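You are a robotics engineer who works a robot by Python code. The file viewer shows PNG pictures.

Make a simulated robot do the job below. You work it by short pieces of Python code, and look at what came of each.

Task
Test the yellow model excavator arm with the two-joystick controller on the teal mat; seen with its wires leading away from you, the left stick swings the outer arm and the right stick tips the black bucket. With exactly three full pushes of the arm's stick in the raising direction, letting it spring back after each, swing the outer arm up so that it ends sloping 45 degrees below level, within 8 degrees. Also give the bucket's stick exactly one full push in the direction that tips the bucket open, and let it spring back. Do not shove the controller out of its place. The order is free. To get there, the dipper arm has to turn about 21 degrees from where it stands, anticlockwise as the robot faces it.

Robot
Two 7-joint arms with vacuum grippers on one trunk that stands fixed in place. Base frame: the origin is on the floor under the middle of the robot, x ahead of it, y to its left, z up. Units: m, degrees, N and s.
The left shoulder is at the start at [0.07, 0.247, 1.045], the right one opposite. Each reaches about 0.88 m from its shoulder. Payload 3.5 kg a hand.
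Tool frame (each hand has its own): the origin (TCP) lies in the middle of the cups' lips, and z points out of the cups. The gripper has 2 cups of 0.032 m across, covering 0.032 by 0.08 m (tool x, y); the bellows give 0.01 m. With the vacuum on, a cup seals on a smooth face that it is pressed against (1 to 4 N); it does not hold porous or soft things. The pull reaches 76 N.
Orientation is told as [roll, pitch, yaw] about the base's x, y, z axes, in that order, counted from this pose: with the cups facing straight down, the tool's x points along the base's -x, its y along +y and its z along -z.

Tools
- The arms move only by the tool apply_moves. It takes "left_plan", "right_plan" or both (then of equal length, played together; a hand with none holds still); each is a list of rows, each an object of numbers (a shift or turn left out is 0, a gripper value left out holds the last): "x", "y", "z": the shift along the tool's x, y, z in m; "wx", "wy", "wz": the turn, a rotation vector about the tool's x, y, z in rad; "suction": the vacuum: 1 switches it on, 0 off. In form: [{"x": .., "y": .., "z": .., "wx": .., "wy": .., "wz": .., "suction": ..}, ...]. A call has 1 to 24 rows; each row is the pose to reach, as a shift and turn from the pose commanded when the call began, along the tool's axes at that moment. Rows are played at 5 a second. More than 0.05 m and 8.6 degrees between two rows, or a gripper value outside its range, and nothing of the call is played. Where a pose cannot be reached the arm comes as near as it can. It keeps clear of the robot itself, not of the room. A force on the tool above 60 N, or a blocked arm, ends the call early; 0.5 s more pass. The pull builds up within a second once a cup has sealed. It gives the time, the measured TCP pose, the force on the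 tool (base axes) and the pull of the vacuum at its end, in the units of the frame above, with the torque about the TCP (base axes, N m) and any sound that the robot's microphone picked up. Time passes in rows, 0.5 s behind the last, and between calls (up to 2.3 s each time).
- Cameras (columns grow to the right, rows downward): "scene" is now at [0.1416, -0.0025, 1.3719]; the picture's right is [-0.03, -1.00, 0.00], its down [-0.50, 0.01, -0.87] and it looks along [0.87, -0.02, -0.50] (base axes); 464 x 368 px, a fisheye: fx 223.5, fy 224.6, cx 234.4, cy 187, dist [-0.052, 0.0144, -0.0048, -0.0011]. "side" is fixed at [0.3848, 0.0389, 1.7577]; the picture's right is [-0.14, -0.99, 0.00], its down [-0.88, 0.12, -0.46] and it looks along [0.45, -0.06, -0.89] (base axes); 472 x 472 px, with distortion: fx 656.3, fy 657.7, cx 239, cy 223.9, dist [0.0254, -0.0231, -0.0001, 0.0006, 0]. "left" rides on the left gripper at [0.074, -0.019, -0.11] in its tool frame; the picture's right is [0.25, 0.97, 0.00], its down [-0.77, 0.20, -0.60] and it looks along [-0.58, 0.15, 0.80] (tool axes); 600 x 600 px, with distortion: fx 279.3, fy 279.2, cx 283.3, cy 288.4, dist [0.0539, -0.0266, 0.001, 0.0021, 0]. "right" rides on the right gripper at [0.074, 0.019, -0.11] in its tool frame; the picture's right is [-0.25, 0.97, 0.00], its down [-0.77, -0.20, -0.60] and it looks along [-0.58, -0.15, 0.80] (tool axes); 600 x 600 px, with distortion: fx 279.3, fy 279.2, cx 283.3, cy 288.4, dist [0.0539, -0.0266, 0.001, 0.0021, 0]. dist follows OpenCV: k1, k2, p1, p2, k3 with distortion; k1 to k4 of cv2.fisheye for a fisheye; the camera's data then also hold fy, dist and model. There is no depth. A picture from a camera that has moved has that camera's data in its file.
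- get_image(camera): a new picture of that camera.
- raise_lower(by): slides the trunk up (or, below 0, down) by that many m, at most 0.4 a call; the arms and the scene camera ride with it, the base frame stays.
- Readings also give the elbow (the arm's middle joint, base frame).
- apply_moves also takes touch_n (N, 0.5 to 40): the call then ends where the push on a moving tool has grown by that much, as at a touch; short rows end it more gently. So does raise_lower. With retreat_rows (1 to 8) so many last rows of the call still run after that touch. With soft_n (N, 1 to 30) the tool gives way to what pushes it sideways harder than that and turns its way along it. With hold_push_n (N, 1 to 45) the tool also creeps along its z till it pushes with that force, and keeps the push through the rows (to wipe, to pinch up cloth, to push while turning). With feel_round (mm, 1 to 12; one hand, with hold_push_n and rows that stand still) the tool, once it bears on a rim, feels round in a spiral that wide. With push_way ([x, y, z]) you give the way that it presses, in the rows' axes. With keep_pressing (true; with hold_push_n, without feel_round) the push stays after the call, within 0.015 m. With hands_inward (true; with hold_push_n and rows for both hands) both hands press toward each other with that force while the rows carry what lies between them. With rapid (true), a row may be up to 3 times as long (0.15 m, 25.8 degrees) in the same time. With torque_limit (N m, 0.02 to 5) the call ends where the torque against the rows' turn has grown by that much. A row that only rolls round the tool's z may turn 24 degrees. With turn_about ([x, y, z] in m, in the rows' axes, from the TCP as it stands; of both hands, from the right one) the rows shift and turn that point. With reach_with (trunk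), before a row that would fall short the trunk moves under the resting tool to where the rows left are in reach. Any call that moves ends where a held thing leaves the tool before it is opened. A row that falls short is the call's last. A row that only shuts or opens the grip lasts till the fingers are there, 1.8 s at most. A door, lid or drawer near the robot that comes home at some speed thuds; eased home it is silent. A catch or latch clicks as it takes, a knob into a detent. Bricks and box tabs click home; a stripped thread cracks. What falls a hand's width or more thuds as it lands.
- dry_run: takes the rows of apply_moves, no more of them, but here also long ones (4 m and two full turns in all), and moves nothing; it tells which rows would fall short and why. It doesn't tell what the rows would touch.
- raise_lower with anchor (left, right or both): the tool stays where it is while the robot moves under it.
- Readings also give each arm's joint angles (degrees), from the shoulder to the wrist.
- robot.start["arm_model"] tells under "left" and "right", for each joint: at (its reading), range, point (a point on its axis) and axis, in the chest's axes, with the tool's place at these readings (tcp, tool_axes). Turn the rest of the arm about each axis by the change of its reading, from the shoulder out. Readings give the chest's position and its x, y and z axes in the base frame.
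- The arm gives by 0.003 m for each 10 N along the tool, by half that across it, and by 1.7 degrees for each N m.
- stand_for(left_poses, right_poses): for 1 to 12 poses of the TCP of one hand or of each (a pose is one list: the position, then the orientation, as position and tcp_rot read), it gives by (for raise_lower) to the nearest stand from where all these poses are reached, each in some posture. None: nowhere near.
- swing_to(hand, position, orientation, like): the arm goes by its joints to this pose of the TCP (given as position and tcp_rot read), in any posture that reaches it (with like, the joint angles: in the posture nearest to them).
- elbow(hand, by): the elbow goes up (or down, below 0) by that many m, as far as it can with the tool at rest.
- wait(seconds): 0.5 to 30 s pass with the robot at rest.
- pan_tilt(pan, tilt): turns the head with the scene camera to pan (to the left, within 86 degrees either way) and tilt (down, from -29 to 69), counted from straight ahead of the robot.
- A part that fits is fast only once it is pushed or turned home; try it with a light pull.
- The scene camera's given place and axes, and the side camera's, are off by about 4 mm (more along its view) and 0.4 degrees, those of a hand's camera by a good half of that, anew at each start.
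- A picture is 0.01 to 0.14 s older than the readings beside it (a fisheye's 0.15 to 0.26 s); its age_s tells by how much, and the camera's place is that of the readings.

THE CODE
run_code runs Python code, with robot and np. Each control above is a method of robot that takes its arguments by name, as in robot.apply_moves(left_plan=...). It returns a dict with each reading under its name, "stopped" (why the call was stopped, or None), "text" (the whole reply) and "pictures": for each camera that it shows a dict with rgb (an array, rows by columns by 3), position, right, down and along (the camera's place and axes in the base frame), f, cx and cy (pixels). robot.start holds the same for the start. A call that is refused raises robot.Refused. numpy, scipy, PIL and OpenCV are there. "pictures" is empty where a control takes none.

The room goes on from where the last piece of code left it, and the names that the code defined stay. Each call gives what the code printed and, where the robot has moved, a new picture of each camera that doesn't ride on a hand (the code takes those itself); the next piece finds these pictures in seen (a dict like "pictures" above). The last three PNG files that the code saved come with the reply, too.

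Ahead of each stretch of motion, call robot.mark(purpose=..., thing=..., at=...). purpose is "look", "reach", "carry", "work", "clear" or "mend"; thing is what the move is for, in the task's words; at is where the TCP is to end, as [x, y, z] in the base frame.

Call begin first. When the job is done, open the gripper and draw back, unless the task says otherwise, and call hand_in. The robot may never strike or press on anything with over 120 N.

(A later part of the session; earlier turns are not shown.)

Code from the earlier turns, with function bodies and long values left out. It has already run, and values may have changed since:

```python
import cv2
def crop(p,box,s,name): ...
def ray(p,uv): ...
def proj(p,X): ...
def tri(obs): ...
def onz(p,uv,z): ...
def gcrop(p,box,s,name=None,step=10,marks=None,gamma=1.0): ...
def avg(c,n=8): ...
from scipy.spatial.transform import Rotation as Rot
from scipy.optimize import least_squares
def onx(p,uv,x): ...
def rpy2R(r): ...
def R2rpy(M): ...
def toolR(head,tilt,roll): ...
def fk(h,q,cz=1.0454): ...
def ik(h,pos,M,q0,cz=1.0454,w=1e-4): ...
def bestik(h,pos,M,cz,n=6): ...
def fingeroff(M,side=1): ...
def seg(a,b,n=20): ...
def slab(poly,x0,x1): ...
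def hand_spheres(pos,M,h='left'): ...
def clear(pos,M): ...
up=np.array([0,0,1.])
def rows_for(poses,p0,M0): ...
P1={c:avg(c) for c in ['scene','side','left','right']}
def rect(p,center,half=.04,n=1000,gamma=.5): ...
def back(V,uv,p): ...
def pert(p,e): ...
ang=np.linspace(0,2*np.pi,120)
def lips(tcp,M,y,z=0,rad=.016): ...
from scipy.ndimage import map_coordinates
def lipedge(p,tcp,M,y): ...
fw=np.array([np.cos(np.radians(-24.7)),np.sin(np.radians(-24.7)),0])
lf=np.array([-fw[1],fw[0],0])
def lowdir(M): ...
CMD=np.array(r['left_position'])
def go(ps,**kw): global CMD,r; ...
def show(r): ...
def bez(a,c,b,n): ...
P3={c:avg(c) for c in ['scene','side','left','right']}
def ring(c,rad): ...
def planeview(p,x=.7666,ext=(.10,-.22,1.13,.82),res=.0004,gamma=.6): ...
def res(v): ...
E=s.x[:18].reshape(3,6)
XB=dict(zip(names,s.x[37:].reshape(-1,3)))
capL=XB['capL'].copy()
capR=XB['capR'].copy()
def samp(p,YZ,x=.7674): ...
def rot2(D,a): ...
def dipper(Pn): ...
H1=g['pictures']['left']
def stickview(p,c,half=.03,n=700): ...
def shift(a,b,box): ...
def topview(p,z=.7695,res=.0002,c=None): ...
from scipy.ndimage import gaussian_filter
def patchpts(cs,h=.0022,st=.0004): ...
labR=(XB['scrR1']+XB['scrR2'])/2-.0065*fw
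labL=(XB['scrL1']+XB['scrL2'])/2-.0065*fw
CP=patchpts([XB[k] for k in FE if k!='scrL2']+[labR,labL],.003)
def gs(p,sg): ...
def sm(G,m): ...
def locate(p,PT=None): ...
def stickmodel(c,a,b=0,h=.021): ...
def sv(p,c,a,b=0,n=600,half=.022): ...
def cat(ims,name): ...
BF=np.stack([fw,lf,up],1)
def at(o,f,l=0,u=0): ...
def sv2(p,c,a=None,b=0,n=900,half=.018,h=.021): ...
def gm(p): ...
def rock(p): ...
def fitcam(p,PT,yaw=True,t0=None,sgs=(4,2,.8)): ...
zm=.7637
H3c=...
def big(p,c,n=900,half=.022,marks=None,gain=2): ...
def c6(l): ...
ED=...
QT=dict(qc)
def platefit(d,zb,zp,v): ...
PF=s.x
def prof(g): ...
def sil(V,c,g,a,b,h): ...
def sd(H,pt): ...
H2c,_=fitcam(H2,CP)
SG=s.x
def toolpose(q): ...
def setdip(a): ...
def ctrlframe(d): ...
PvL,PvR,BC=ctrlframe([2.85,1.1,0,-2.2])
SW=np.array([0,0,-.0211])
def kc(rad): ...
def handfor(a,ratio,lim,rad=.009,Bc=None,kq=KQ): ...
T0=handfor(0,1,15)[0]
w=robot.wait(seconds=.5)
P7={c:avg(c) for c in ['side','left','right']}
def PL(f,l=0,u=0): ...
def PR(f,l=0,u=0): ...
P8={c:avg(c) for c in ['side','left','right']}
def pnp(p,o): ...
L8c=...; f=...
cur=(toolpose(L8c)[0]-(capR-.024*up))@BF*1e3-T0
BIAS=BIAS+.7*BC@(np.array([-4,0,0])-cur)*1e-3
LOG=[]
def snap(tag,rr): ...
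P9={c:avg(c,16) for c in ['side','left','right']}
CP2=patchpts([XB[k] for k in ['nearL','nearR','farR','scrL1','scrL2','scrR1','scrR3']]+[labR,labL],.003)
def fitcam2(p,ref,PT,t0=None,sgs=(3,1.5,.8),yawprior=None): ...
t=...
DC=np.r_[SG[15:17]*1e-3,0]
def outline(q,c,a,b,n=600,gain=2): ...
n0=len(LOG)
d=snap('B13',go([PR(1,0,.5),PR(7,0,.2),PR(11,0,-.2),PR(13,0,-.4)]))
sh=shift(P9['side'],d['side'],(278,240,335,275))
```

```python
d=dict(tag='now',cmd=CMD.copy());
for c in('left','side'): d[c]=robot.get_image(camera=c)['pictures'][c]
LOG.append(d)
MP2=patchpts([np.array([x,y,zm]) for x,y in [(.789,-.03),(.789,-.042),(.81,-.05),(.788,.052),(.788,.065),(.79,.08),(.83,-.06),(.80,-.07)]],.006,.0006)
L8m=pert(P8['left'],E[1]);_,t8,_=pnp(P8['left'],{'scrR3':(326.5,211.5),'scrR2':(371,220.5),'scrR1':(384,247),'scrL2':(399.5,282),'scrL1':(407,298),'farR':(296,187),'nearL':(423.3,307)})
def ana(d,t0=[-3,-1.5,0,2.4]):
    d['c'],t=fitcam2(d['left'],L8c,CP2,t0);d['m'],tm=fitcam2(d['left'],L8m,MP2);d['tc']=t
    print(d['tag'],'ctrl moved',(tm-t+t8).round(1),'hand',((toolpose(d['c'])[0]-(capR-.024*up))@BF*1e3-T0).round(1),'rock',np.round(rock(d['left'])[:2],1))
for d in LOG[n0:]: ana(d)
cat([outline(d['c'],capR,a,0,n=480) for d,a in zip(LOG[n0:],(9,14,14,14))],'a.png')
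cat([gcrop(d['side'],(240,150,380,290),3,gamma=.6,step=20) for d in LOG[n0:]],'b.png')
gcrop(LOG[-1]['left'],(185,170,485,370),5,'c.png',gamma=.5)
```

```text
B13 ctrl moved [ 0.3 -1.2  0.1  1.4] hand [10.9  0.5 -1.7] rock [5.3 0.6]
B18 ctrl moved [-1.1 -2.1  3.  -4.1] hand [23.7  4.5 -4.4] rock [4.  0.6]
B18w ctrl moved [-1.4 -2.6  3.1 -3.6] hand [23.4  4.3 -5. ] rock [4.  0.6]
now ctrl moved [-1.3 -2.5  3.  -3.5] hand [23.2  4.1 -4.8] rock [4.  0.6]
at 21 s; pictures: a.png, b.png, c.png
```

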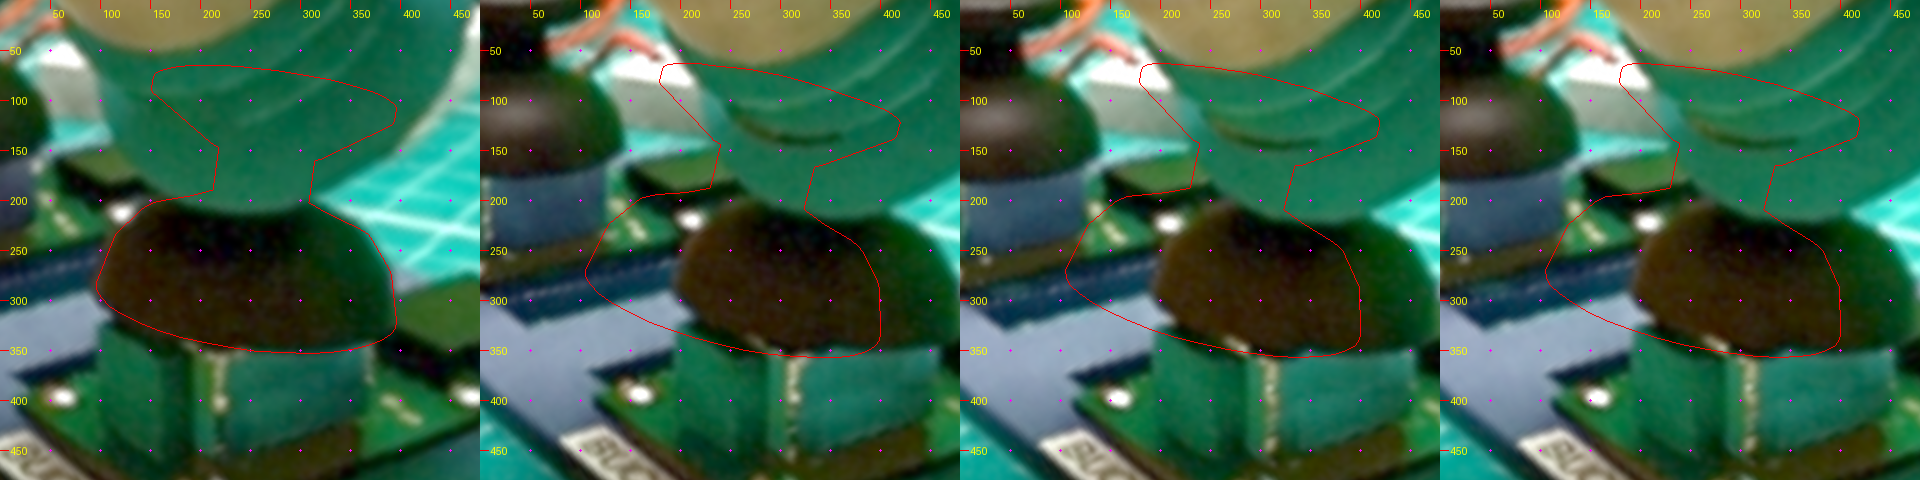

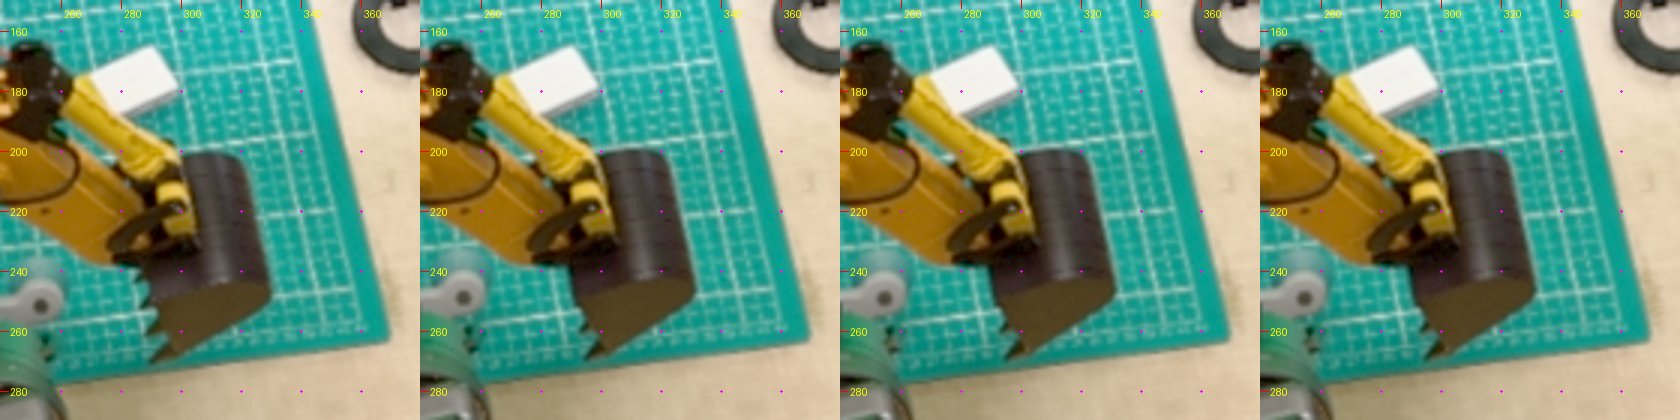

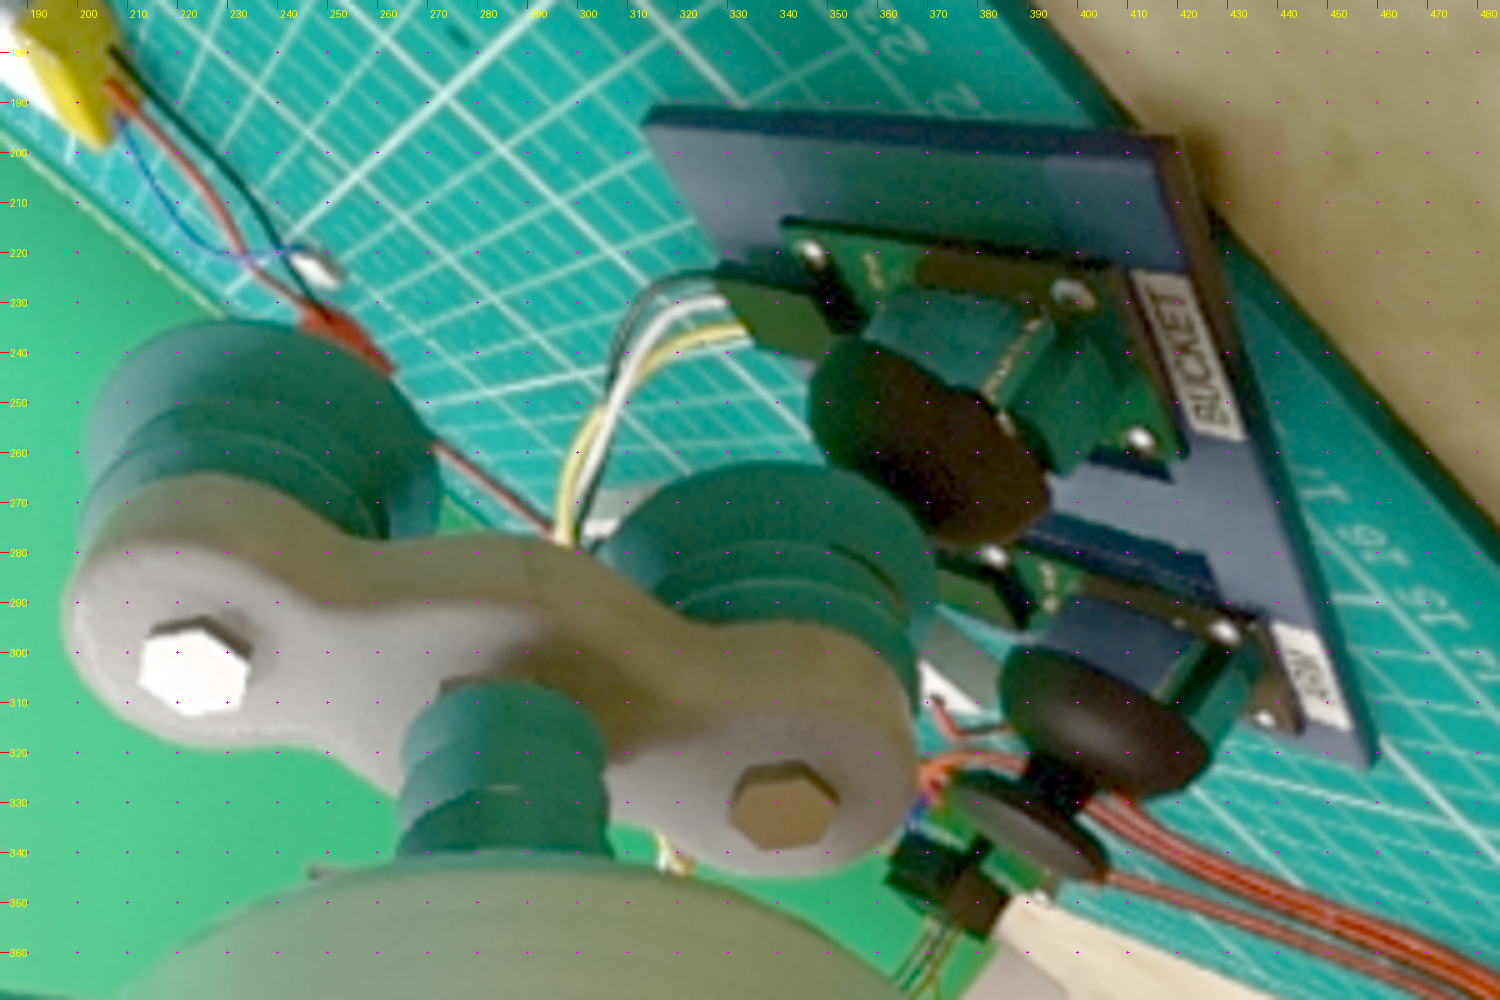

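```python
d=LOG[-1]
q,t,f=pnp(d['left'],{'scrR3':(346.8,220),'scrR2':(399,228.5),'scrR1':(412.5,257),'scrL2':(429.5,295.7),'scrL1':(437.5,313.3),'scrL3':(383.3,280.5),'farR':(312.5,194.5),'nearL':(458,322.5)})
print(t,f.round(1))
for d in LOG[n0+1:]: ana(d,t)
cat([outline(d['c'],capR,a,0,n=480) for d,a in zip(LOG[n0:],(9,9,9,9))],'a.png')
seq=[P9['side']]+[d['side'] for d in LOG[n0:]]
for a,b in zip(seq[:-1],seq[1:]): print(shift(a,b,(280,245,335,275)),shift(a,b,(176,243,212,278)))
print(LOG[-2]['text'])
cat([gcrop(p,(160,220,270,310),5,gamma=.6,step=20) for p in (P1['side'],P9['side'],LOG[-1]['side'])],'b.png')
```

```text
[-5.2593 -0.2571 -1.0146 -1.2049] [ 0.2 -0.4  0.5 -0.7  0.2  0.3 -1.4 -0.4 -0.  -0.2  0.7  0.4 -0.3  0.7  0.1  0.8]
B18 ctrl moved [ 1.1 -3.   0.7  3.1] hand [12.5  1.4 -2.2] rock [4.  0.6]
B18w ctrl moved [ 1.3 -2.8  0.2  3.5] hand [11.9  0.6 -2. ] rock [4.  0.6]
now ctrl moved [ 1.3 -2.8  0.2  3.5] hand [11.9  0.6 -2. ] rock [4.  0.6]
[0.7193 0.0562] [ 0.6893 -0.1729]
[0.8821 0.0464] [ 0.712  -0.3606]
[ 0.0215 -0.0026] [0.1564 0.0707]
[ 0.0002 -0.0073] [0.0093 0.0133]
clock: 20.8
left_position: [0.8189, -0.0235, 0.8128]
left_tcp_rot: [-36.0, -43.2, 37.7]
left_force: [-0.2, 0.1, -0.8]
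left_mean force: [-0.55, 0.39, 0.51]
left_torque: [0.03, 0.03, -0.01]
left_pull: 0.1
left_joint angles: [110.2, -11.9, 38.2, 49.4, 30.2, -0.3, 12.8]
left_elbow: [0.4022, 0.1545, 1.0423]
right_position: [0.4969, -0.1634, 1.1084]
right_tcp_rot: [0.1, 0.0, 0.0]
right_force: [0.2, -0.8, 0.4]
right_mean force: [-0.09, 0.65, -0.11]
right_torque: [0.01, 0.02, -0.02]
right_pull: 0.0
right_joint angles: [166.4, -2.2, 20.3, 79.4, 41.7, -86.0, -21.4]
right_elbow: [0.1833, -0.2252, 1.285]
trunk travel left (down, up): [-0.441, 0.399]
chest position: [0.0005, -0.0003, 0.946]
chest axes: [[1.0, 0.0, -0.0001], [0.0, 1.0, 0.0001], [0.0001, -0.0001, 1.0]]
head pan, tilt: [-1.6, 30.0]
at 21 s; pictures: a.png, b.png
```

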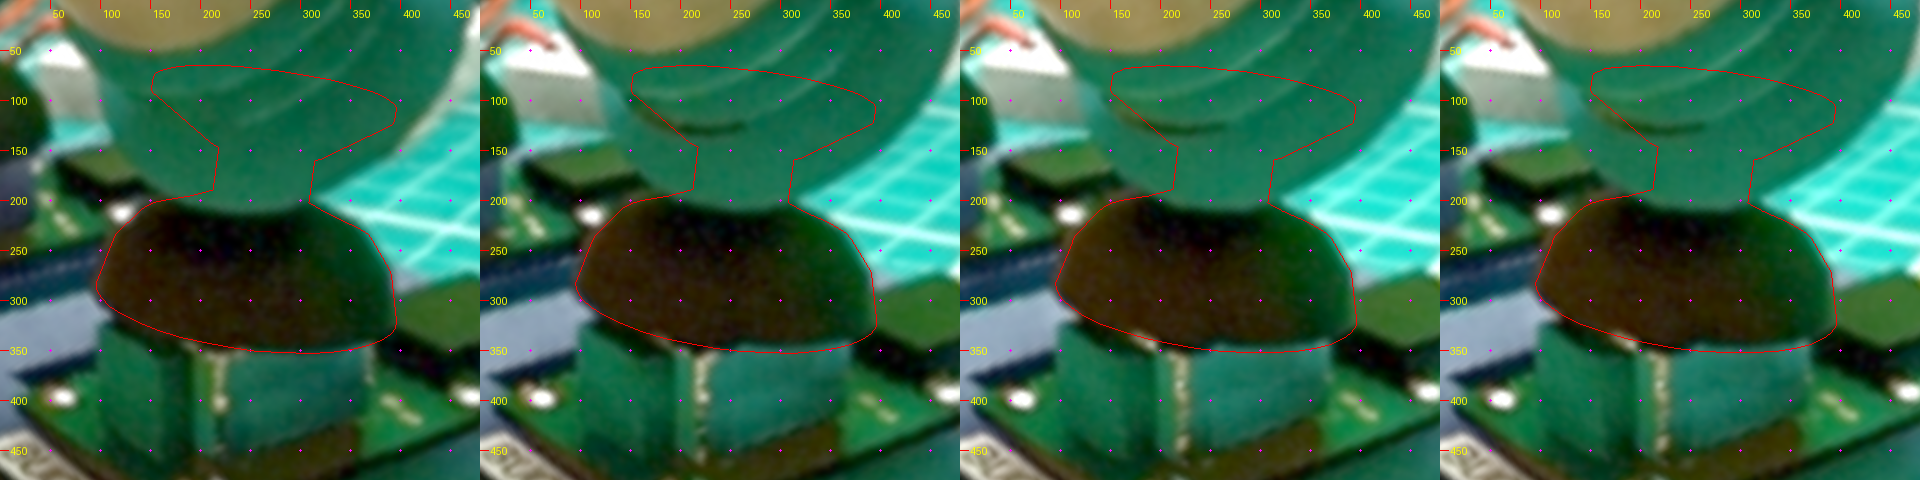

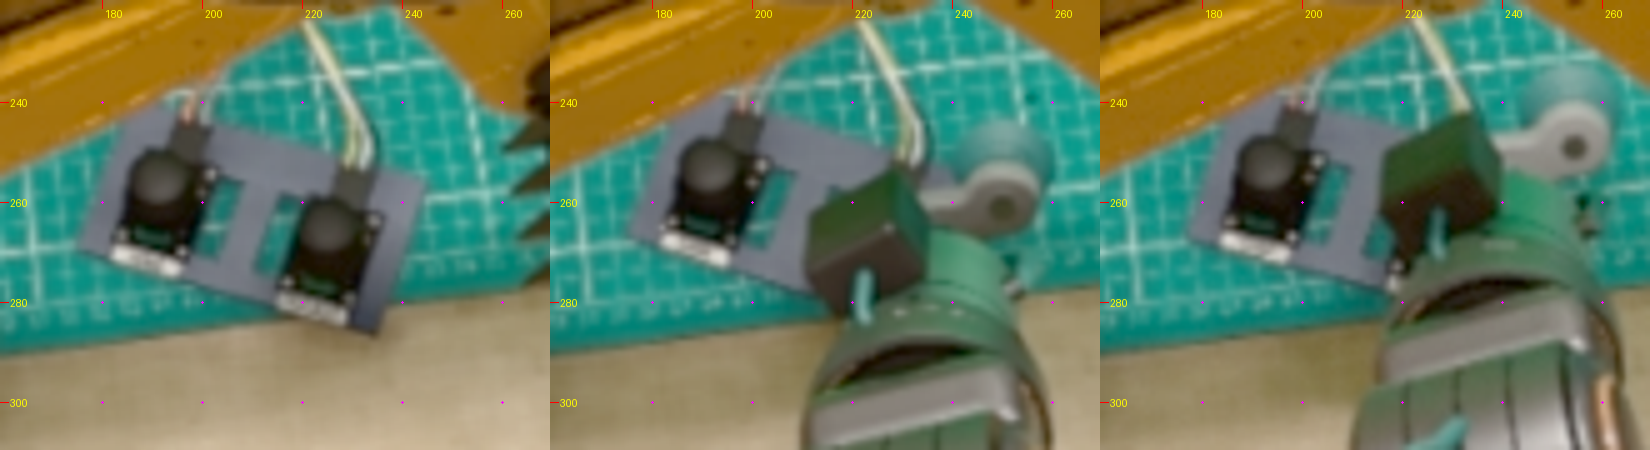

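```python
P10={c:avg(c) for c in ['scene','side','left','right']}
ex=(0,-.17,1.06,.83)
cat([planeview(pert(p,E[2]),ext=ex,res=.0003,gamma=.45) for p in (P3['right'],P9['right'],P10['right'])],'a.png')
cat([planeview(pert(p,E[0]),x=.750,ext=(-.03,-.17,1.0,.83),res=.0005,gamma=.5) for p in [P8['side'],LOG[0]['side'],LOG[1]['side'],P9['side']]+[d['side'] for d in LOG[n0:n0+3]]],'b.png')
for d in LOG:
    if 'text' in d: print(d['tag'],d['t'],[l for l in d['text'].split('\n') if 'mean' in l or 'sound' in l or 'micro' in l])
print([l for l in w['text'].split('\n') if 'mean' in l])
```

```text
B9 16.3 []
B9w 16.8 ['left_mean force: [-0.3, -0.31, 0.14]', 'right_mean force: [-0.04, 0.08, 0.07]']
back 17.8 []
B13 18.8 []
B18 20.3 []
B18w 20.8 ['left_mean force: [-0.55, 0.39, 0.51]', 'right_mean force: [-0.09, 0.65, -0.11]']
['left_mean force: [0.0, 0.25, -0.04]', 'right_mean force: [0.04, 0.44, -0.25]']
at 21 s; pictures: a.png, b.png
```

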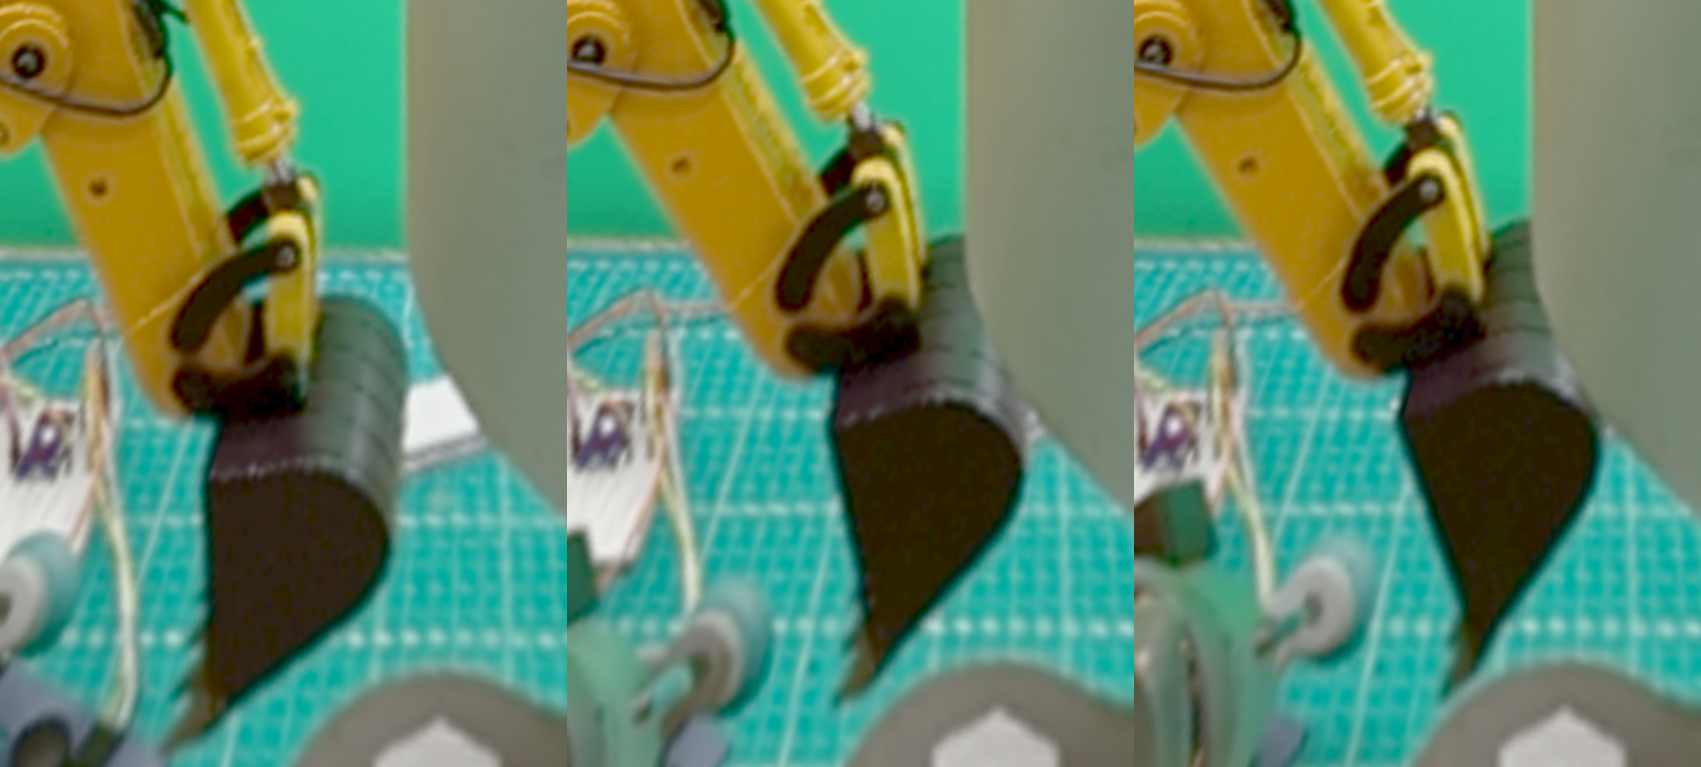

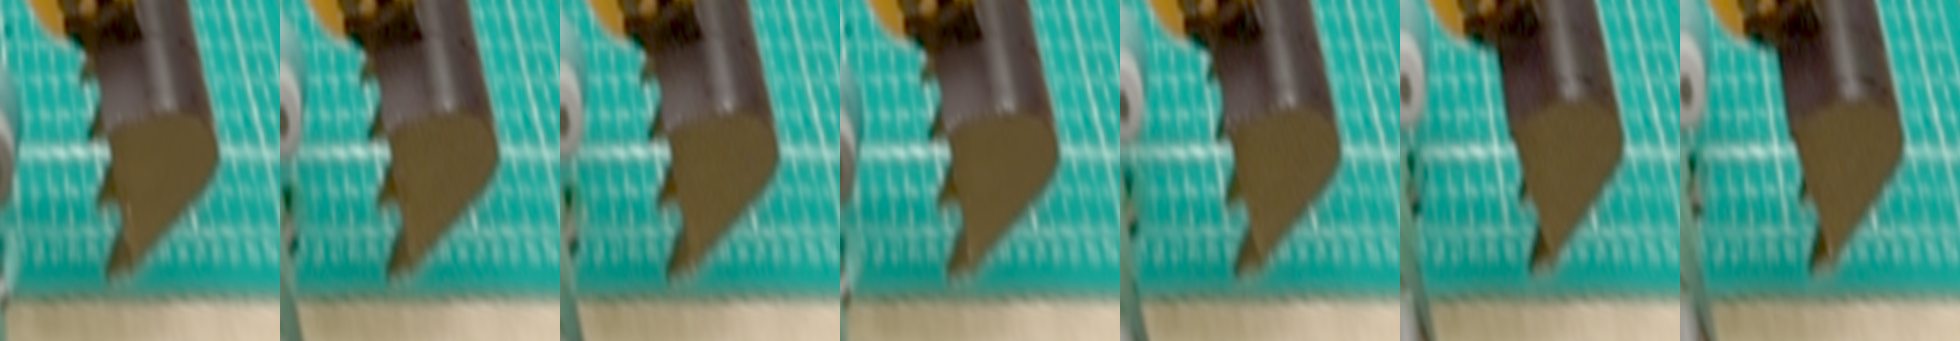

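```python
from scipy.interpolate import splprep,splev
from scipy.optimize import minimize
def Tp(v):
    Rm=Rot.from_rotvec(np.radians([v[0],v[1],0])).as_matrix();return Rm,SW-Rm@SW+[0,0,-v[2]*1e-3]
def lift(uvs,z):
    Rm,t=Tp(PF[2:5]);o=[]
    for uv in uvs:
        a,d=ray(QT,uv);a=Rm.T@(a-t);d=Rm.T@d;o.append(a+d*(z-a[2])/d[2])
    return np.array(o)
def dens(X,n):
    tck,_=splprep(X.T,s=0,k=2);return np.array(splev(np.linspace(0,1,n),tck)).T
aa=np.radians(np.linspace(-85,80,40))
CUR=[np.c_[.0164*np.cos(aa),y+.0164*np.sin(aa),0*aa-.0003] for y in(-.024,.024)]
CUR[0]=dens(lift(ED['P3']['e0'],-.0003),40);CUR[1]=dens(lift(ED['P3']['e1'],-.0003),40)
CUR+=[dens(lift(c6([(73,440),(78,510),(125,572),(200,605),(270,611),(350,604),(420,620),(470,650)]),-.024),30),dens(lift(c6([(745,680),(810,686),(880,718),(960,730),(1040,705),(1090,640)]),-.024),25)]
for hx in ([(173,510),(174,550),(232,572),(298,560),(308,503)],[(888,635),(883,668),(928,696),(990,688),(1010,635)]):
    Hh=lift(c6(hx),-.0266);CUR+=[np.linspace(a,b,6) for a,b in zip(Hh[:-1],Hh[1:])]
def plate(p,v0):
    v=np.array(v0,float)
    for sg in (2,1):
        g=gaussian_filter(np.sqrt(p['rgb'][200:380,170:420].astype(float)),(sg,sg,0));gy,gx=np.gradient(g,axis=(0,1))
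        def f(v):
            Rm,t=Tp(v);s=0
            for c in CUR:
                m=proj(QT,c@Rm.T+t)-[170,200];tg=np.gradient(m,axis=0);tg/=np.linalg.norm(tg,axis=1)[:,None]
                e=sum((map_coordinates(gx[...,i],[m[:,1],m[:,0]],order=1)*tg[:,1]-map_coordinates(gy[...,i],[m[:,1],m[:,0]],order=1)*tg[:,0])**2 for i in range(3))
                s+=(e**.3).sum()
            return -s
        v=minimize(f,v,method='Nelder-Mead',options=dict(initial_simplex=v+np.vstack([np.zeros(3),np.diag([1,1,.4])]),xatol=.02,fatol=1e-3)).x
    return v
V00=plate(P3['left'],PF[2:5]);print('neutral',V00,plate(P8['left'],PF[2:5]))
H1c,_=fitcam(H1,CP)
ST=[('H1',H1c,3.3,0),('H2',H2c,6.2,-2.3),('H3',H3c,12.6,-1.1),('B9',LOG[0]['c'],5,0),('B9w',LOG[1]['c'],5.2,.7),('B13',LOG[3]['c'],8.4,-.8),('B18',LOG[4]['c'],9.6,.8),('B18w',LOG[5]['c'],9.8,1)]
PR_=prof(SG[:10])*1e3;poly=np.vstack([PR_,[[0,PR_[-1,1]]]]).astype(np.float32)
STATE={}
for nm,q,a,b in ST:
    v=plate(q,V00+[-11 if nm=='H3' else -4,1,.5]);tcp,M=toolpose(q);Pv=(capL if nm[0]=='H' else capR)-.024*up+DC
    Rm,t=Tp(v);Rs=Rot.from_rotvec(np.radians(a)*lf-np.radians(b)*fw).as_matrix()
    s=''
    for rs in(1,2,3):
        X=np.c_[(16-rs)*np.cos(ang),24+(16-rs)*np.sin(ang),0*ang-rs]*1e-3
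        Y=((((X@Rm.T+t)@M.T+tcp-Pv)@Rs)@BF)*1e3
        dd=np.array([-cv2.pointPolygonTest(poly,(float(np.hypot(y[0],y[1])),float(y[2]-24)),True) for y in Y])-rs
        i=dd.argmin();s+=' | %.1f at %s'%(dd[i],Y[i].round(1))
    STATE[nm]=(v,tcp,M,Pv,Rs)
    print(nm,(v-V00).round(2),s)
```

```text
neutral [-0.3566  1.4728  0.4579] [-0.4878  1.1116  0.2781]
H1 [-3.04  1.59  0.23]  | -0.8 at [-9.9 -2.5 23.7] | -1.3 at [-9.9 -3.3 25. ] | -1.0 at [-10.1  -3.4  26.4]
H2 [-5.89  1.62  0.71]  | -0.8 at [-10.1  -1.4  24.4] | -1.0 at [-9.9 -3.9 25.4] | -0.6 at [-9.8 -4.8 26.7]
H3 [-11.29   3.37   1.44]  | -1.4 at [-8.1 -5.2 24.1] | -1.1 at [-8.1 -6.2 25.4] | -0.7 at [-8.  -7.1 26.7]
B9 [-3.05  1.89  0.63]  | 1.5 at [-11.2   5.4  22.9] | 0.0 at [-11.6   2.8  22.8] | -1.2 at [-11.8   0.2  23.2]
B9w [-3.73  1.53  0.39]  | 1.2 at [-11.    5.1  22.7] | -0.2 at [-11.3   3.1  23. ] | -1.4 at [-11.6   0.6  23.2]
B13 [-4.94  2.31  0.43]  | 2.4 at [-10.8   7.3  21.9] | 0.6 at [-11.2   5.3  22.3] | -1.0 at [-11.5   2.7  22.5]
B18 [-3.89  3.12  0.54]  | 1.4 at [-8.1  8.8 22. ] | -0.5 at [-8.5  7.4 22.6] | -2.3 at [-9.   5.5 23. ]
B18w [-3.82  2.24  0.63]  | 1.2 at [-8.6  8.2 22.3] | -0.6 at [-9.   6.8 22.9] | -2.3 at [-9.5  4.9 23.2]
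at 21 s; pictures: none, as the robot has not moved
```

```python
def snap(tag,rr):
    F=rr.get('left_mean force',rr['left_force'])
    d=dict(tag=tag,t=rr['clock'],F=np.array(F)@BF,T=rr['left_torque'],pos=np.array(rr['left_position']),text=rr['text'],cmd=CMD.copy())
    for c in('left','side'): d[c]=robot.get_image(camera=c)['pictures'][c]
    LOG.append(d);print(tag,d['t'],'F',d['F'].round(2),d['T'],rr['stopped'],[l for l in rr['text'].split('\n') if 'sound' in l or 'micro' in l]);return d
def ana2(d,prev):
    ana(d,prev['tc']);d['v']=plate(d['c'],prev.get('v',V00+[-4,2,.6])+[-2,0,.4]);print('   plate',(d['v']-V00).round(2))
robot.mark(purpose='work',thing="the bucket's stick: one full push in the direction that tips the bucket open",at=[float(v) for v in PR(34,1,-9)])
prev=LOG[-1]
go([PR(20,0,-3.4),PR(22,.2,-5.4)]);d=snap('B22',robot.wait(seconds=1.0));d['left']=avg('left',6)
ana2(d,prev)
cat([outline(prev['c'],capR,10,1),outline(d['c'],capR,10,1),gcrop(d['left'],(290,180,490,380),3,gamma=.5,step=20)],'a.png')
print(shift(prev['side'],d['side'],(280,245,335,275)))
```

```text
B22 22.6 F [-0.48  0.21  0.13] [0.02, -0.01, 0.02] None []
B22 ctrl moved [ 1.4 -2.9  0.3  3.6] hand [15.5 -0.  -5.6] rock [8. 0.]
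   plate [-8.25 -0.43  0.57]
[-0.019  -0.0036]
at 23 s; pictures: scene, side, a.png
```

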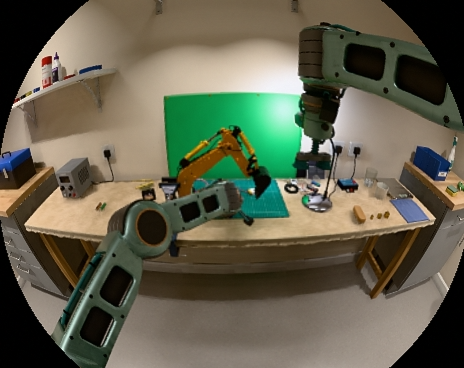

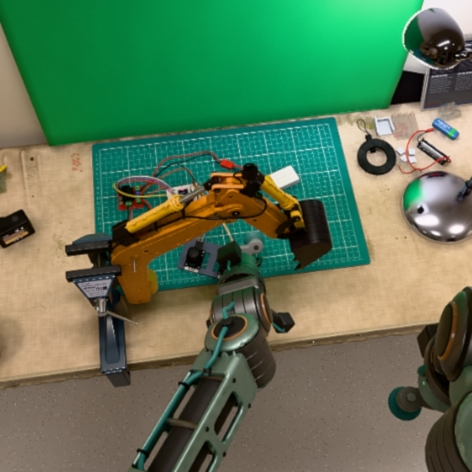

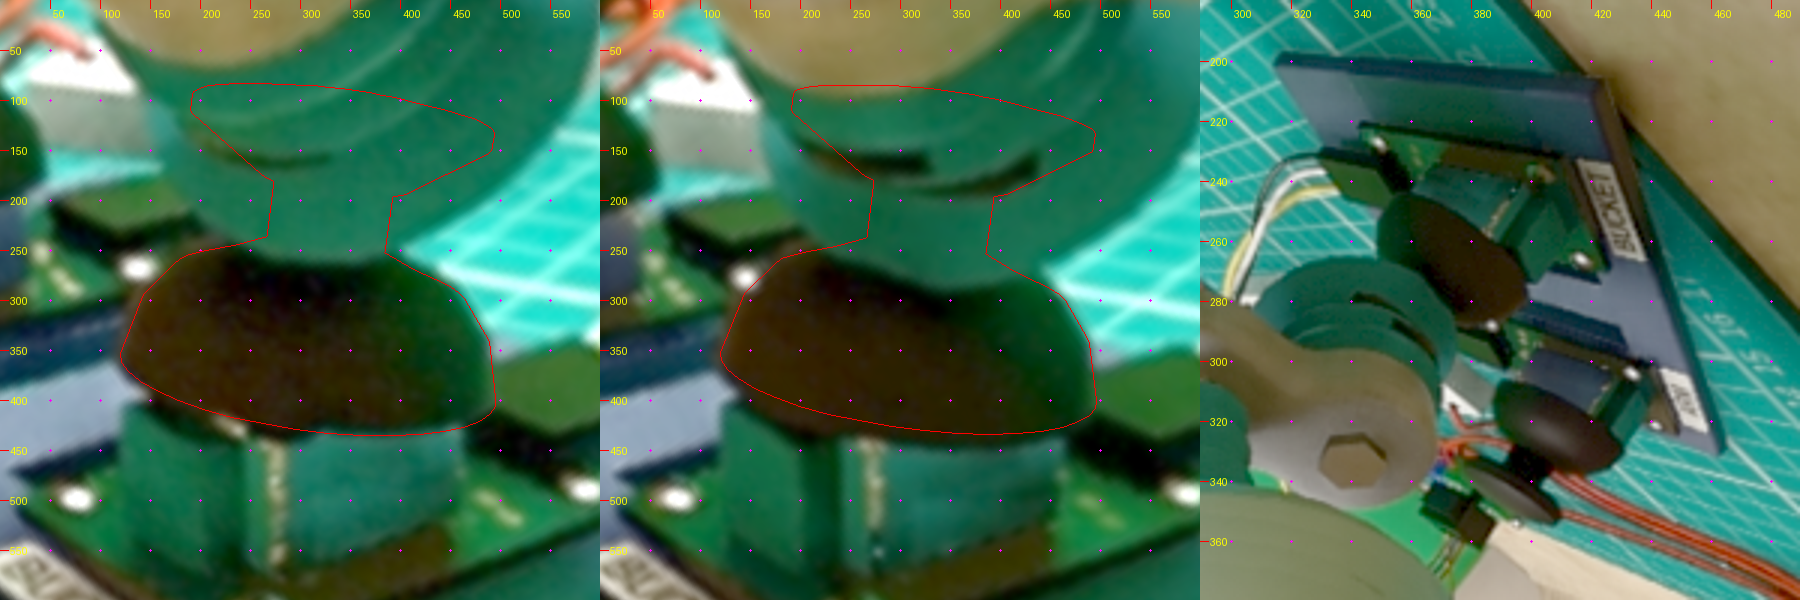

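```python
prev=LOG[-1]
go([PR(24,.6,-6.6),PR(26,1.1,-7.6),PR(28,1.5,-8.4)]);d=snap('B28',robot.wait(seconds=1.0));d['left']=avg('left',6)
ana2(d,prev)
cat([outline(prev['c'],capR,8,-1.5),outline(d['c'],capR,10,0),gcrop(d['left'],(290,180,490,380),3,gamma=.5,step=20)],'a.png')
print(shift(prev['side'],d['side'],(280,245,335,275)))
```

```text
B28 24.6 F [-1.23 -0.11  1.71] [0.05, 0.04, 0.03] None []
B28 ctrl moved [ 1.3 -3.3  0.2  3.9] hand [21.5  1.4 -8.4] rock [12.   2.8]
   plate [-11.41   2.49   2.87]
[-0.0089 -0.004 ]
at 25 s; pictures: scene, side, a.png
```

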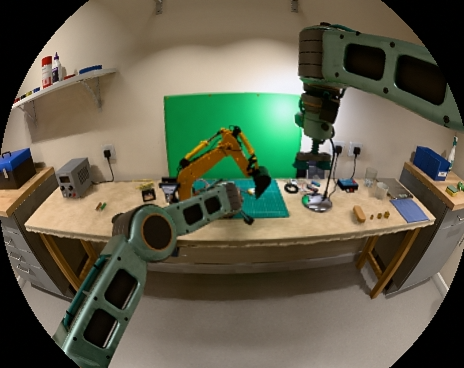

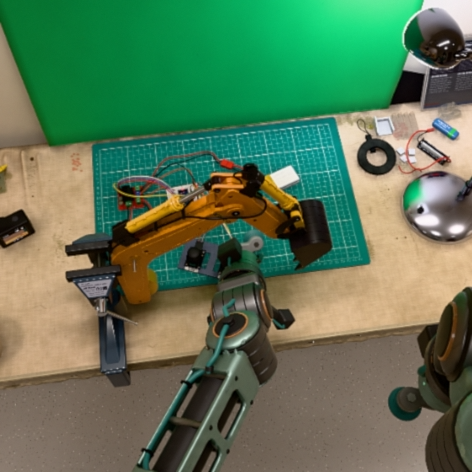

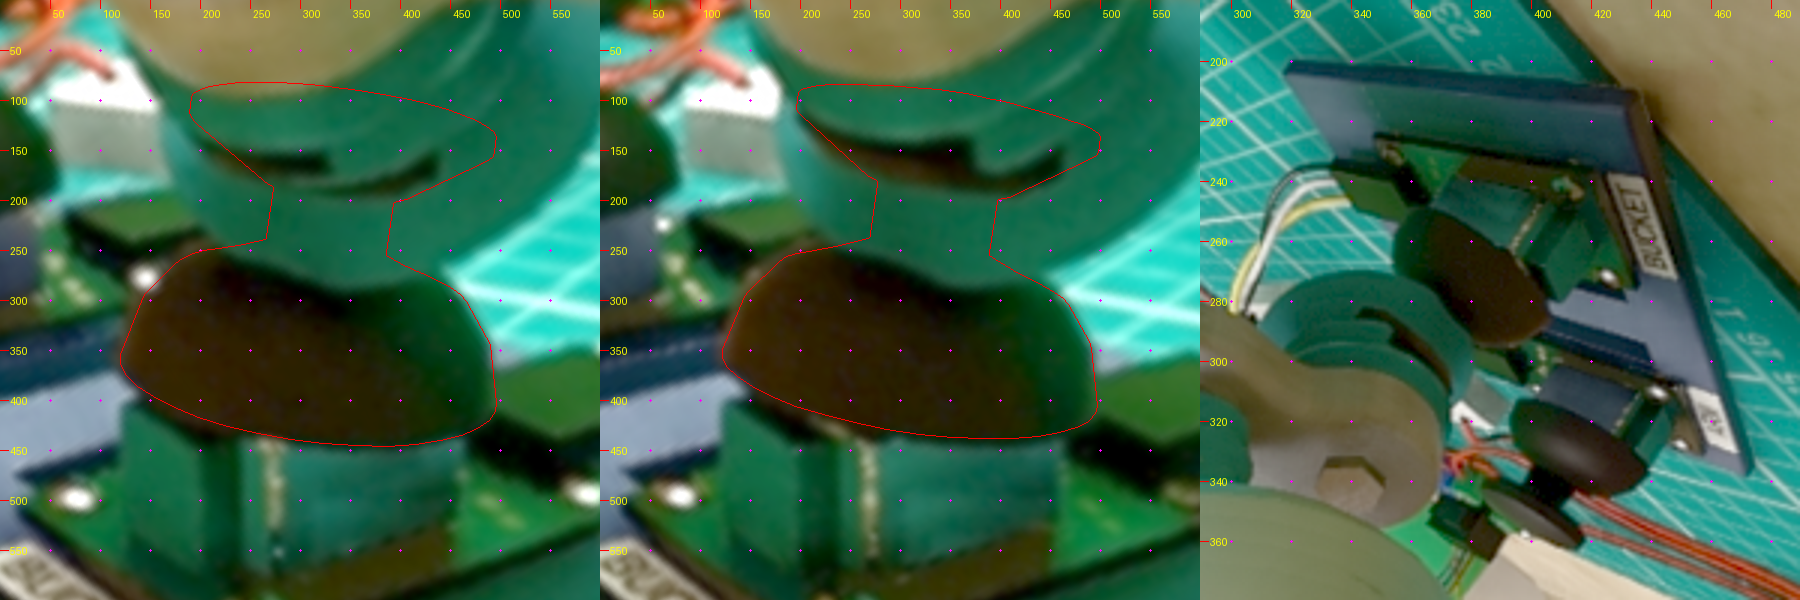

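```python
prev=LOG[-1]
go([PR(30,1.7,-8.8),PR(32,2,-9.2)]);d=snap('B32',robot.wait(seconds=1.0));d['left']=avg('left',6)
prev2=dict(prev);prev2['v']=prev['v']+[2,1,.5]
ana2(d,prev2)
cat([outline(prev['c'],capR,10,0),outline(d['c'],capR,14,0),gcrop(d['left'],(290,180,490,380),3,gamma=.5,step=20)],'a.png')
print(shift(prev['side'],d['side'],(280,245,335,275)))
```

```text
B32 26.6 F [-1.59 -0.18  2.95] [0.09, 0.08, 0.02] None []
B32 ctrl moved [ 1.9 -3.8  0.3  3.9] hand [24.6  3.  -8.6] rock [12.   4.4]
   plate [-10.87   5.12   3.96]
[ 0.0029 -0.0116]
at 27 s; pictures: scene, side, a.png
```

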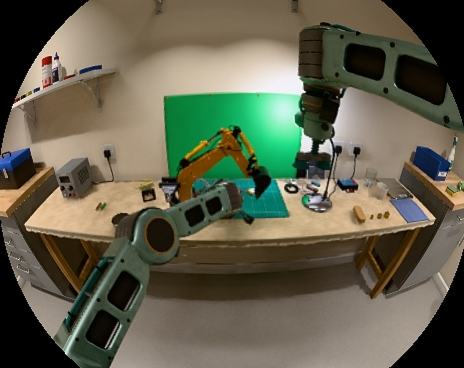

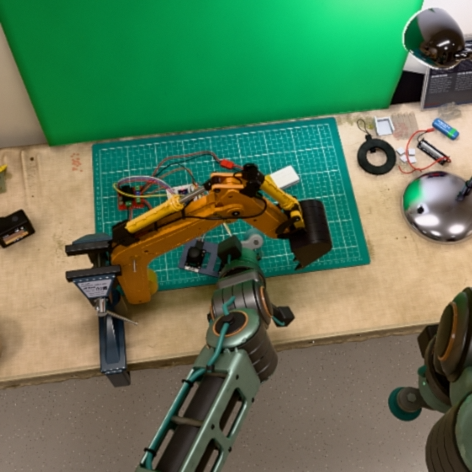

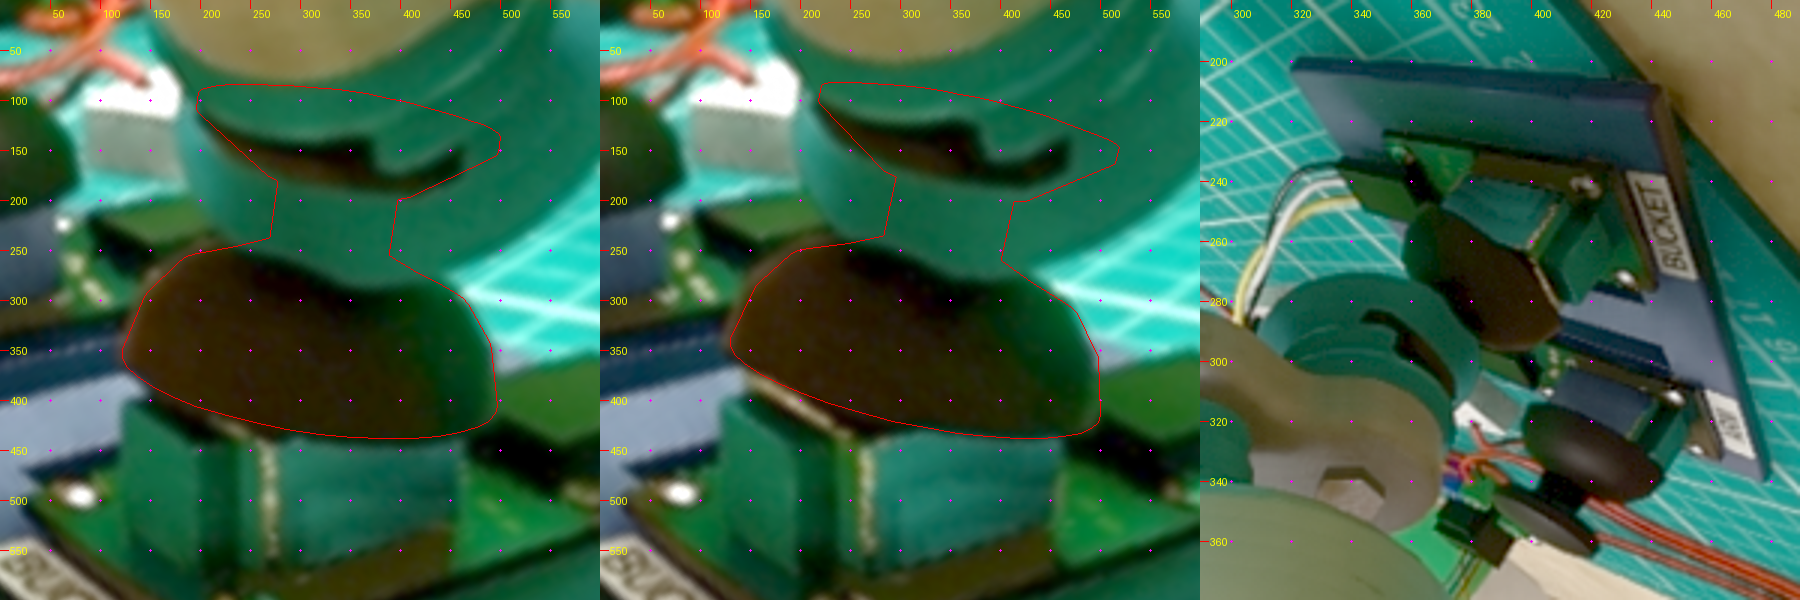

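```python
prev=LOG[-1]
go([PR(34,2,-9.6),PR(36,2,-9.9)]);d=snap('B36',robot.wait(seconds=1.0));d['left']=avg('left',6)
prev2=dict(prev);prev2['v']=prev['v']+[2,.5,.2]
ana2(d,prev2)
cat([outline(prev['c'],capR,15,1),outline(d['c'],capR,20,0),gcrop(d['left'],(290,180,490,380),3,gamma=.5,step=20)],'a.png')
print(shift(prev['side'],d['side'],(280,245,335,275)))
```

```text
B36 28.4 F [-2.47  0.95  3.64] [0.09, 0.11, 0.06] None []
B36 ctrl moved [ 2.7 -4.6  0.4  4.5] hand [ 26.4   2.5 -10.4] rock [4.  2.8]
   plate [-11.24   3.22   5.96]
[ 0.006  -0.0123]
at 28 s; pictures: scene, side, a.png
```

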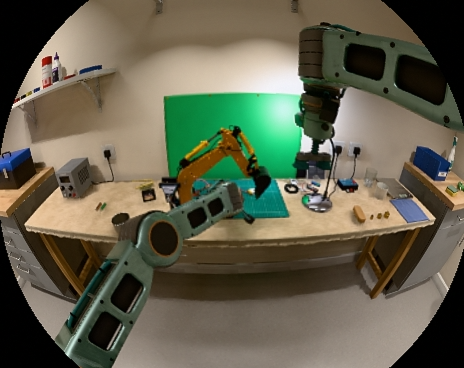

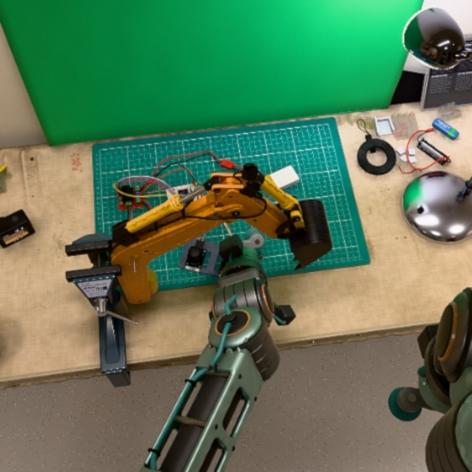

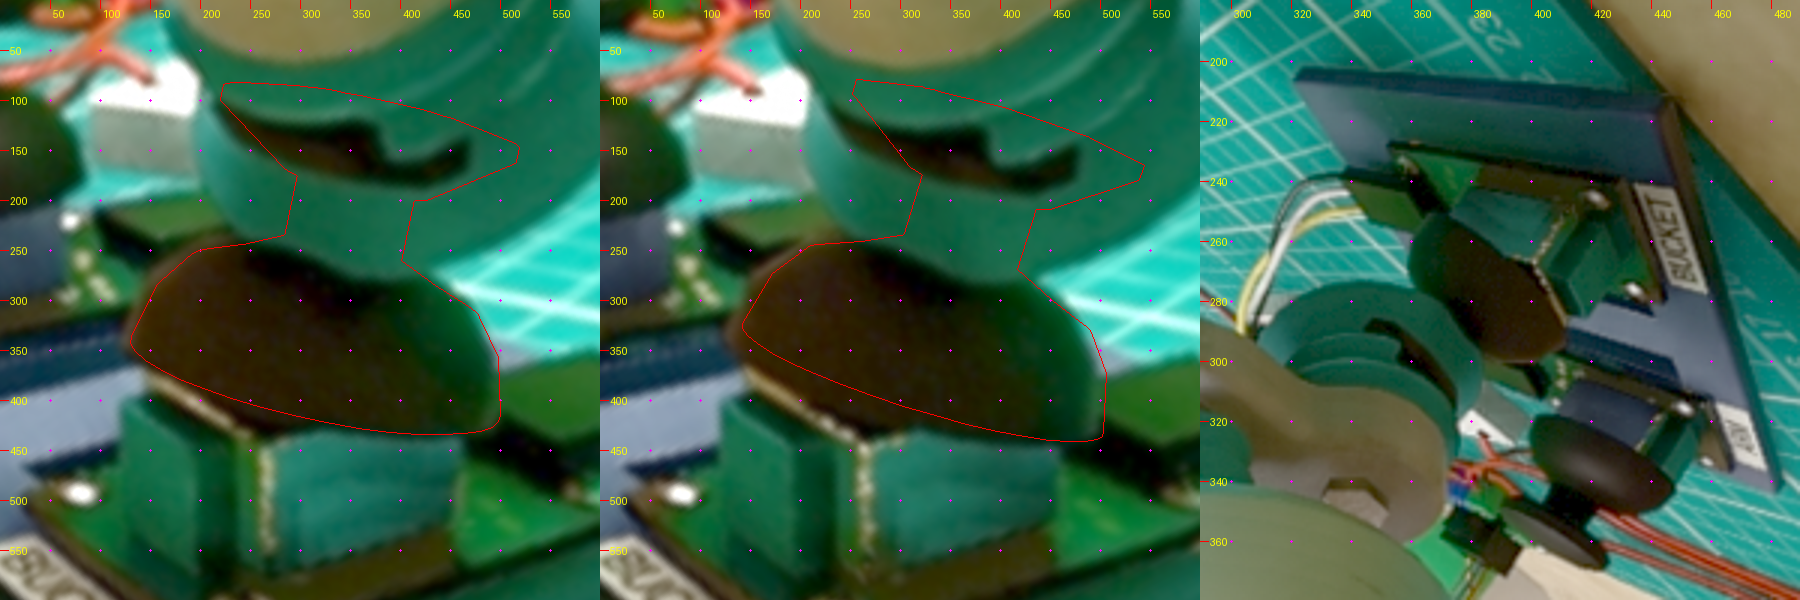

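```python
def getlog(t): return [d for d in LOG if d['tag']==t][-1]
def contour(V,c,a,b,n,prof_=None):
    m=np.zeros((n*2,n*2),np.uint8)
    for h in sil(V,c+DC,SG[:10],a,b,.024): cv2.fillConvexPoly(m,(h*2*16).astype(np.int32),1,shift=4)
    cs,_=cv2.findContours(m,cv2.RETR_EXTERNAL,cv2.CHAIN_APPROX_NONE);return max(cs,key=len)[:,0]/2.
ims=[];VS={}
for t in ['B28','B32','B36']:
    im,VS[t]=big(getlog(t)['c'],capR,n=800,half=.018,gain=3);ims.append(im)
ims.insert(0,big(L8c,capR,n=800,half=.018,gain=3)[0])
cat(ims[:2],'a.png');cat(ims[2:],'b.png')
for t,a in [('B9w',5.2),('B13',8.6),('B18w',9.5),('B22',8),('B28',10.5),('B32',14.7),('B36',16.5)]:
    d=getlog(t);v=d['v'] if 'v' in d else STATE[t][0];tcp,M=toolpose(d['c']);Pv=capR-.024*up+DC;Rm,tt=Tp(v);Rs=Rot.from_rotvec(np.radians(a)*lf).as_matrix()
    toP=lambda X:(((np.array(X)*1e-3@BF.T@Rs.T+Pv-tcp)@M-tt)@Rm)*1e3-[0,24,0]
    toS=lambda X:((((((np.array(X)+[0,24,0])*1e-3)@Rm.T+tt)@M.T+tcp-Pv)@Rs)@BF)*1e3
    rim=toP(np.c_[10*np.cos(ang),10*np.sin(ang),0*ang+24.5]);i=rim[:,2].argmin()
    rg=toS(np.c_[13.5*np.cos(ang),13.5*np.sin(ang),0*ang-2.5]);j=rg[:,2].argmin()
    print(t,'deepest rim in cup',rim[i].round(1),'cap centre',toP([0,0,24]).round(1),'ring low in stick',rg[j].round(1),'cup centre in stick',toS([0,0,0]).round(1),toS([0,0,-8]).round(1))
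```

```text
B9w deepest rim in cup [ 7.2  6.9 -3.2] cap centre [2.5 4.1 5.2] ring low in stick [-10.3  -5.6  21.1] cup centre in stick [-0.9 -2.5 30.5] [-7.  -4.6 35.2]
B13 deepest rim in cup [ 7.7  5.5 -3.9] cap centre [3.3 2.9 4.7] ring low in stick [-10.3  -4.1  20.4] cup centre in stick [-1.2 -1.  30.2] [-7.5 -3.1 34.7]
B18w deepest rim in cup [ 8.   6.4 -5.7] cap centre [4.1 3.5 3.1] ring low in stick [-8.5 -3.1 20.1] cup centre in stick [ 0.4 -0.5 30.2] [-6.1 -2.3 34.4]
B22 deepest rim in cup [ 8.4  5.8 -9. ] cap centre [ 3.9  3.4 -0.5] ring low in stick [-5.6 -3.3 18.1] cup centre in stick [ 3.3  0.2 28. ] [-2.9 -2.2 32.4]
B28 deepest rim in cup [  8.9   6.  -10.3] cap centre [ 4.1  3.3 -1.9] ring low in stick [-4.6 -2.7 17.7] cup centre in stick [ 4.6  1.  27.2] [-1.4 -1.5 31.8]
B32 deepest rim in cup [  9.5   5.6 -10.8] cap centre [ 5.1  3.  -2.2] ring low in stick [-4.4 -1.1 17.8] cup centre in stick [ 4.7  1.9 27.7] [-1.6 -0.3 32.1]
B36 deepest rim in cup [  8.8   5.6 -10.8] cap centre [ 4.9  3.1 -1.9] ring low in stick [-4.2 -1.3 17.6] cup centre in stick [ 4.3  1.6 28. ] [-2.2 -0.7 32.1]
at 28 s; pictures: a.png, b.png
```

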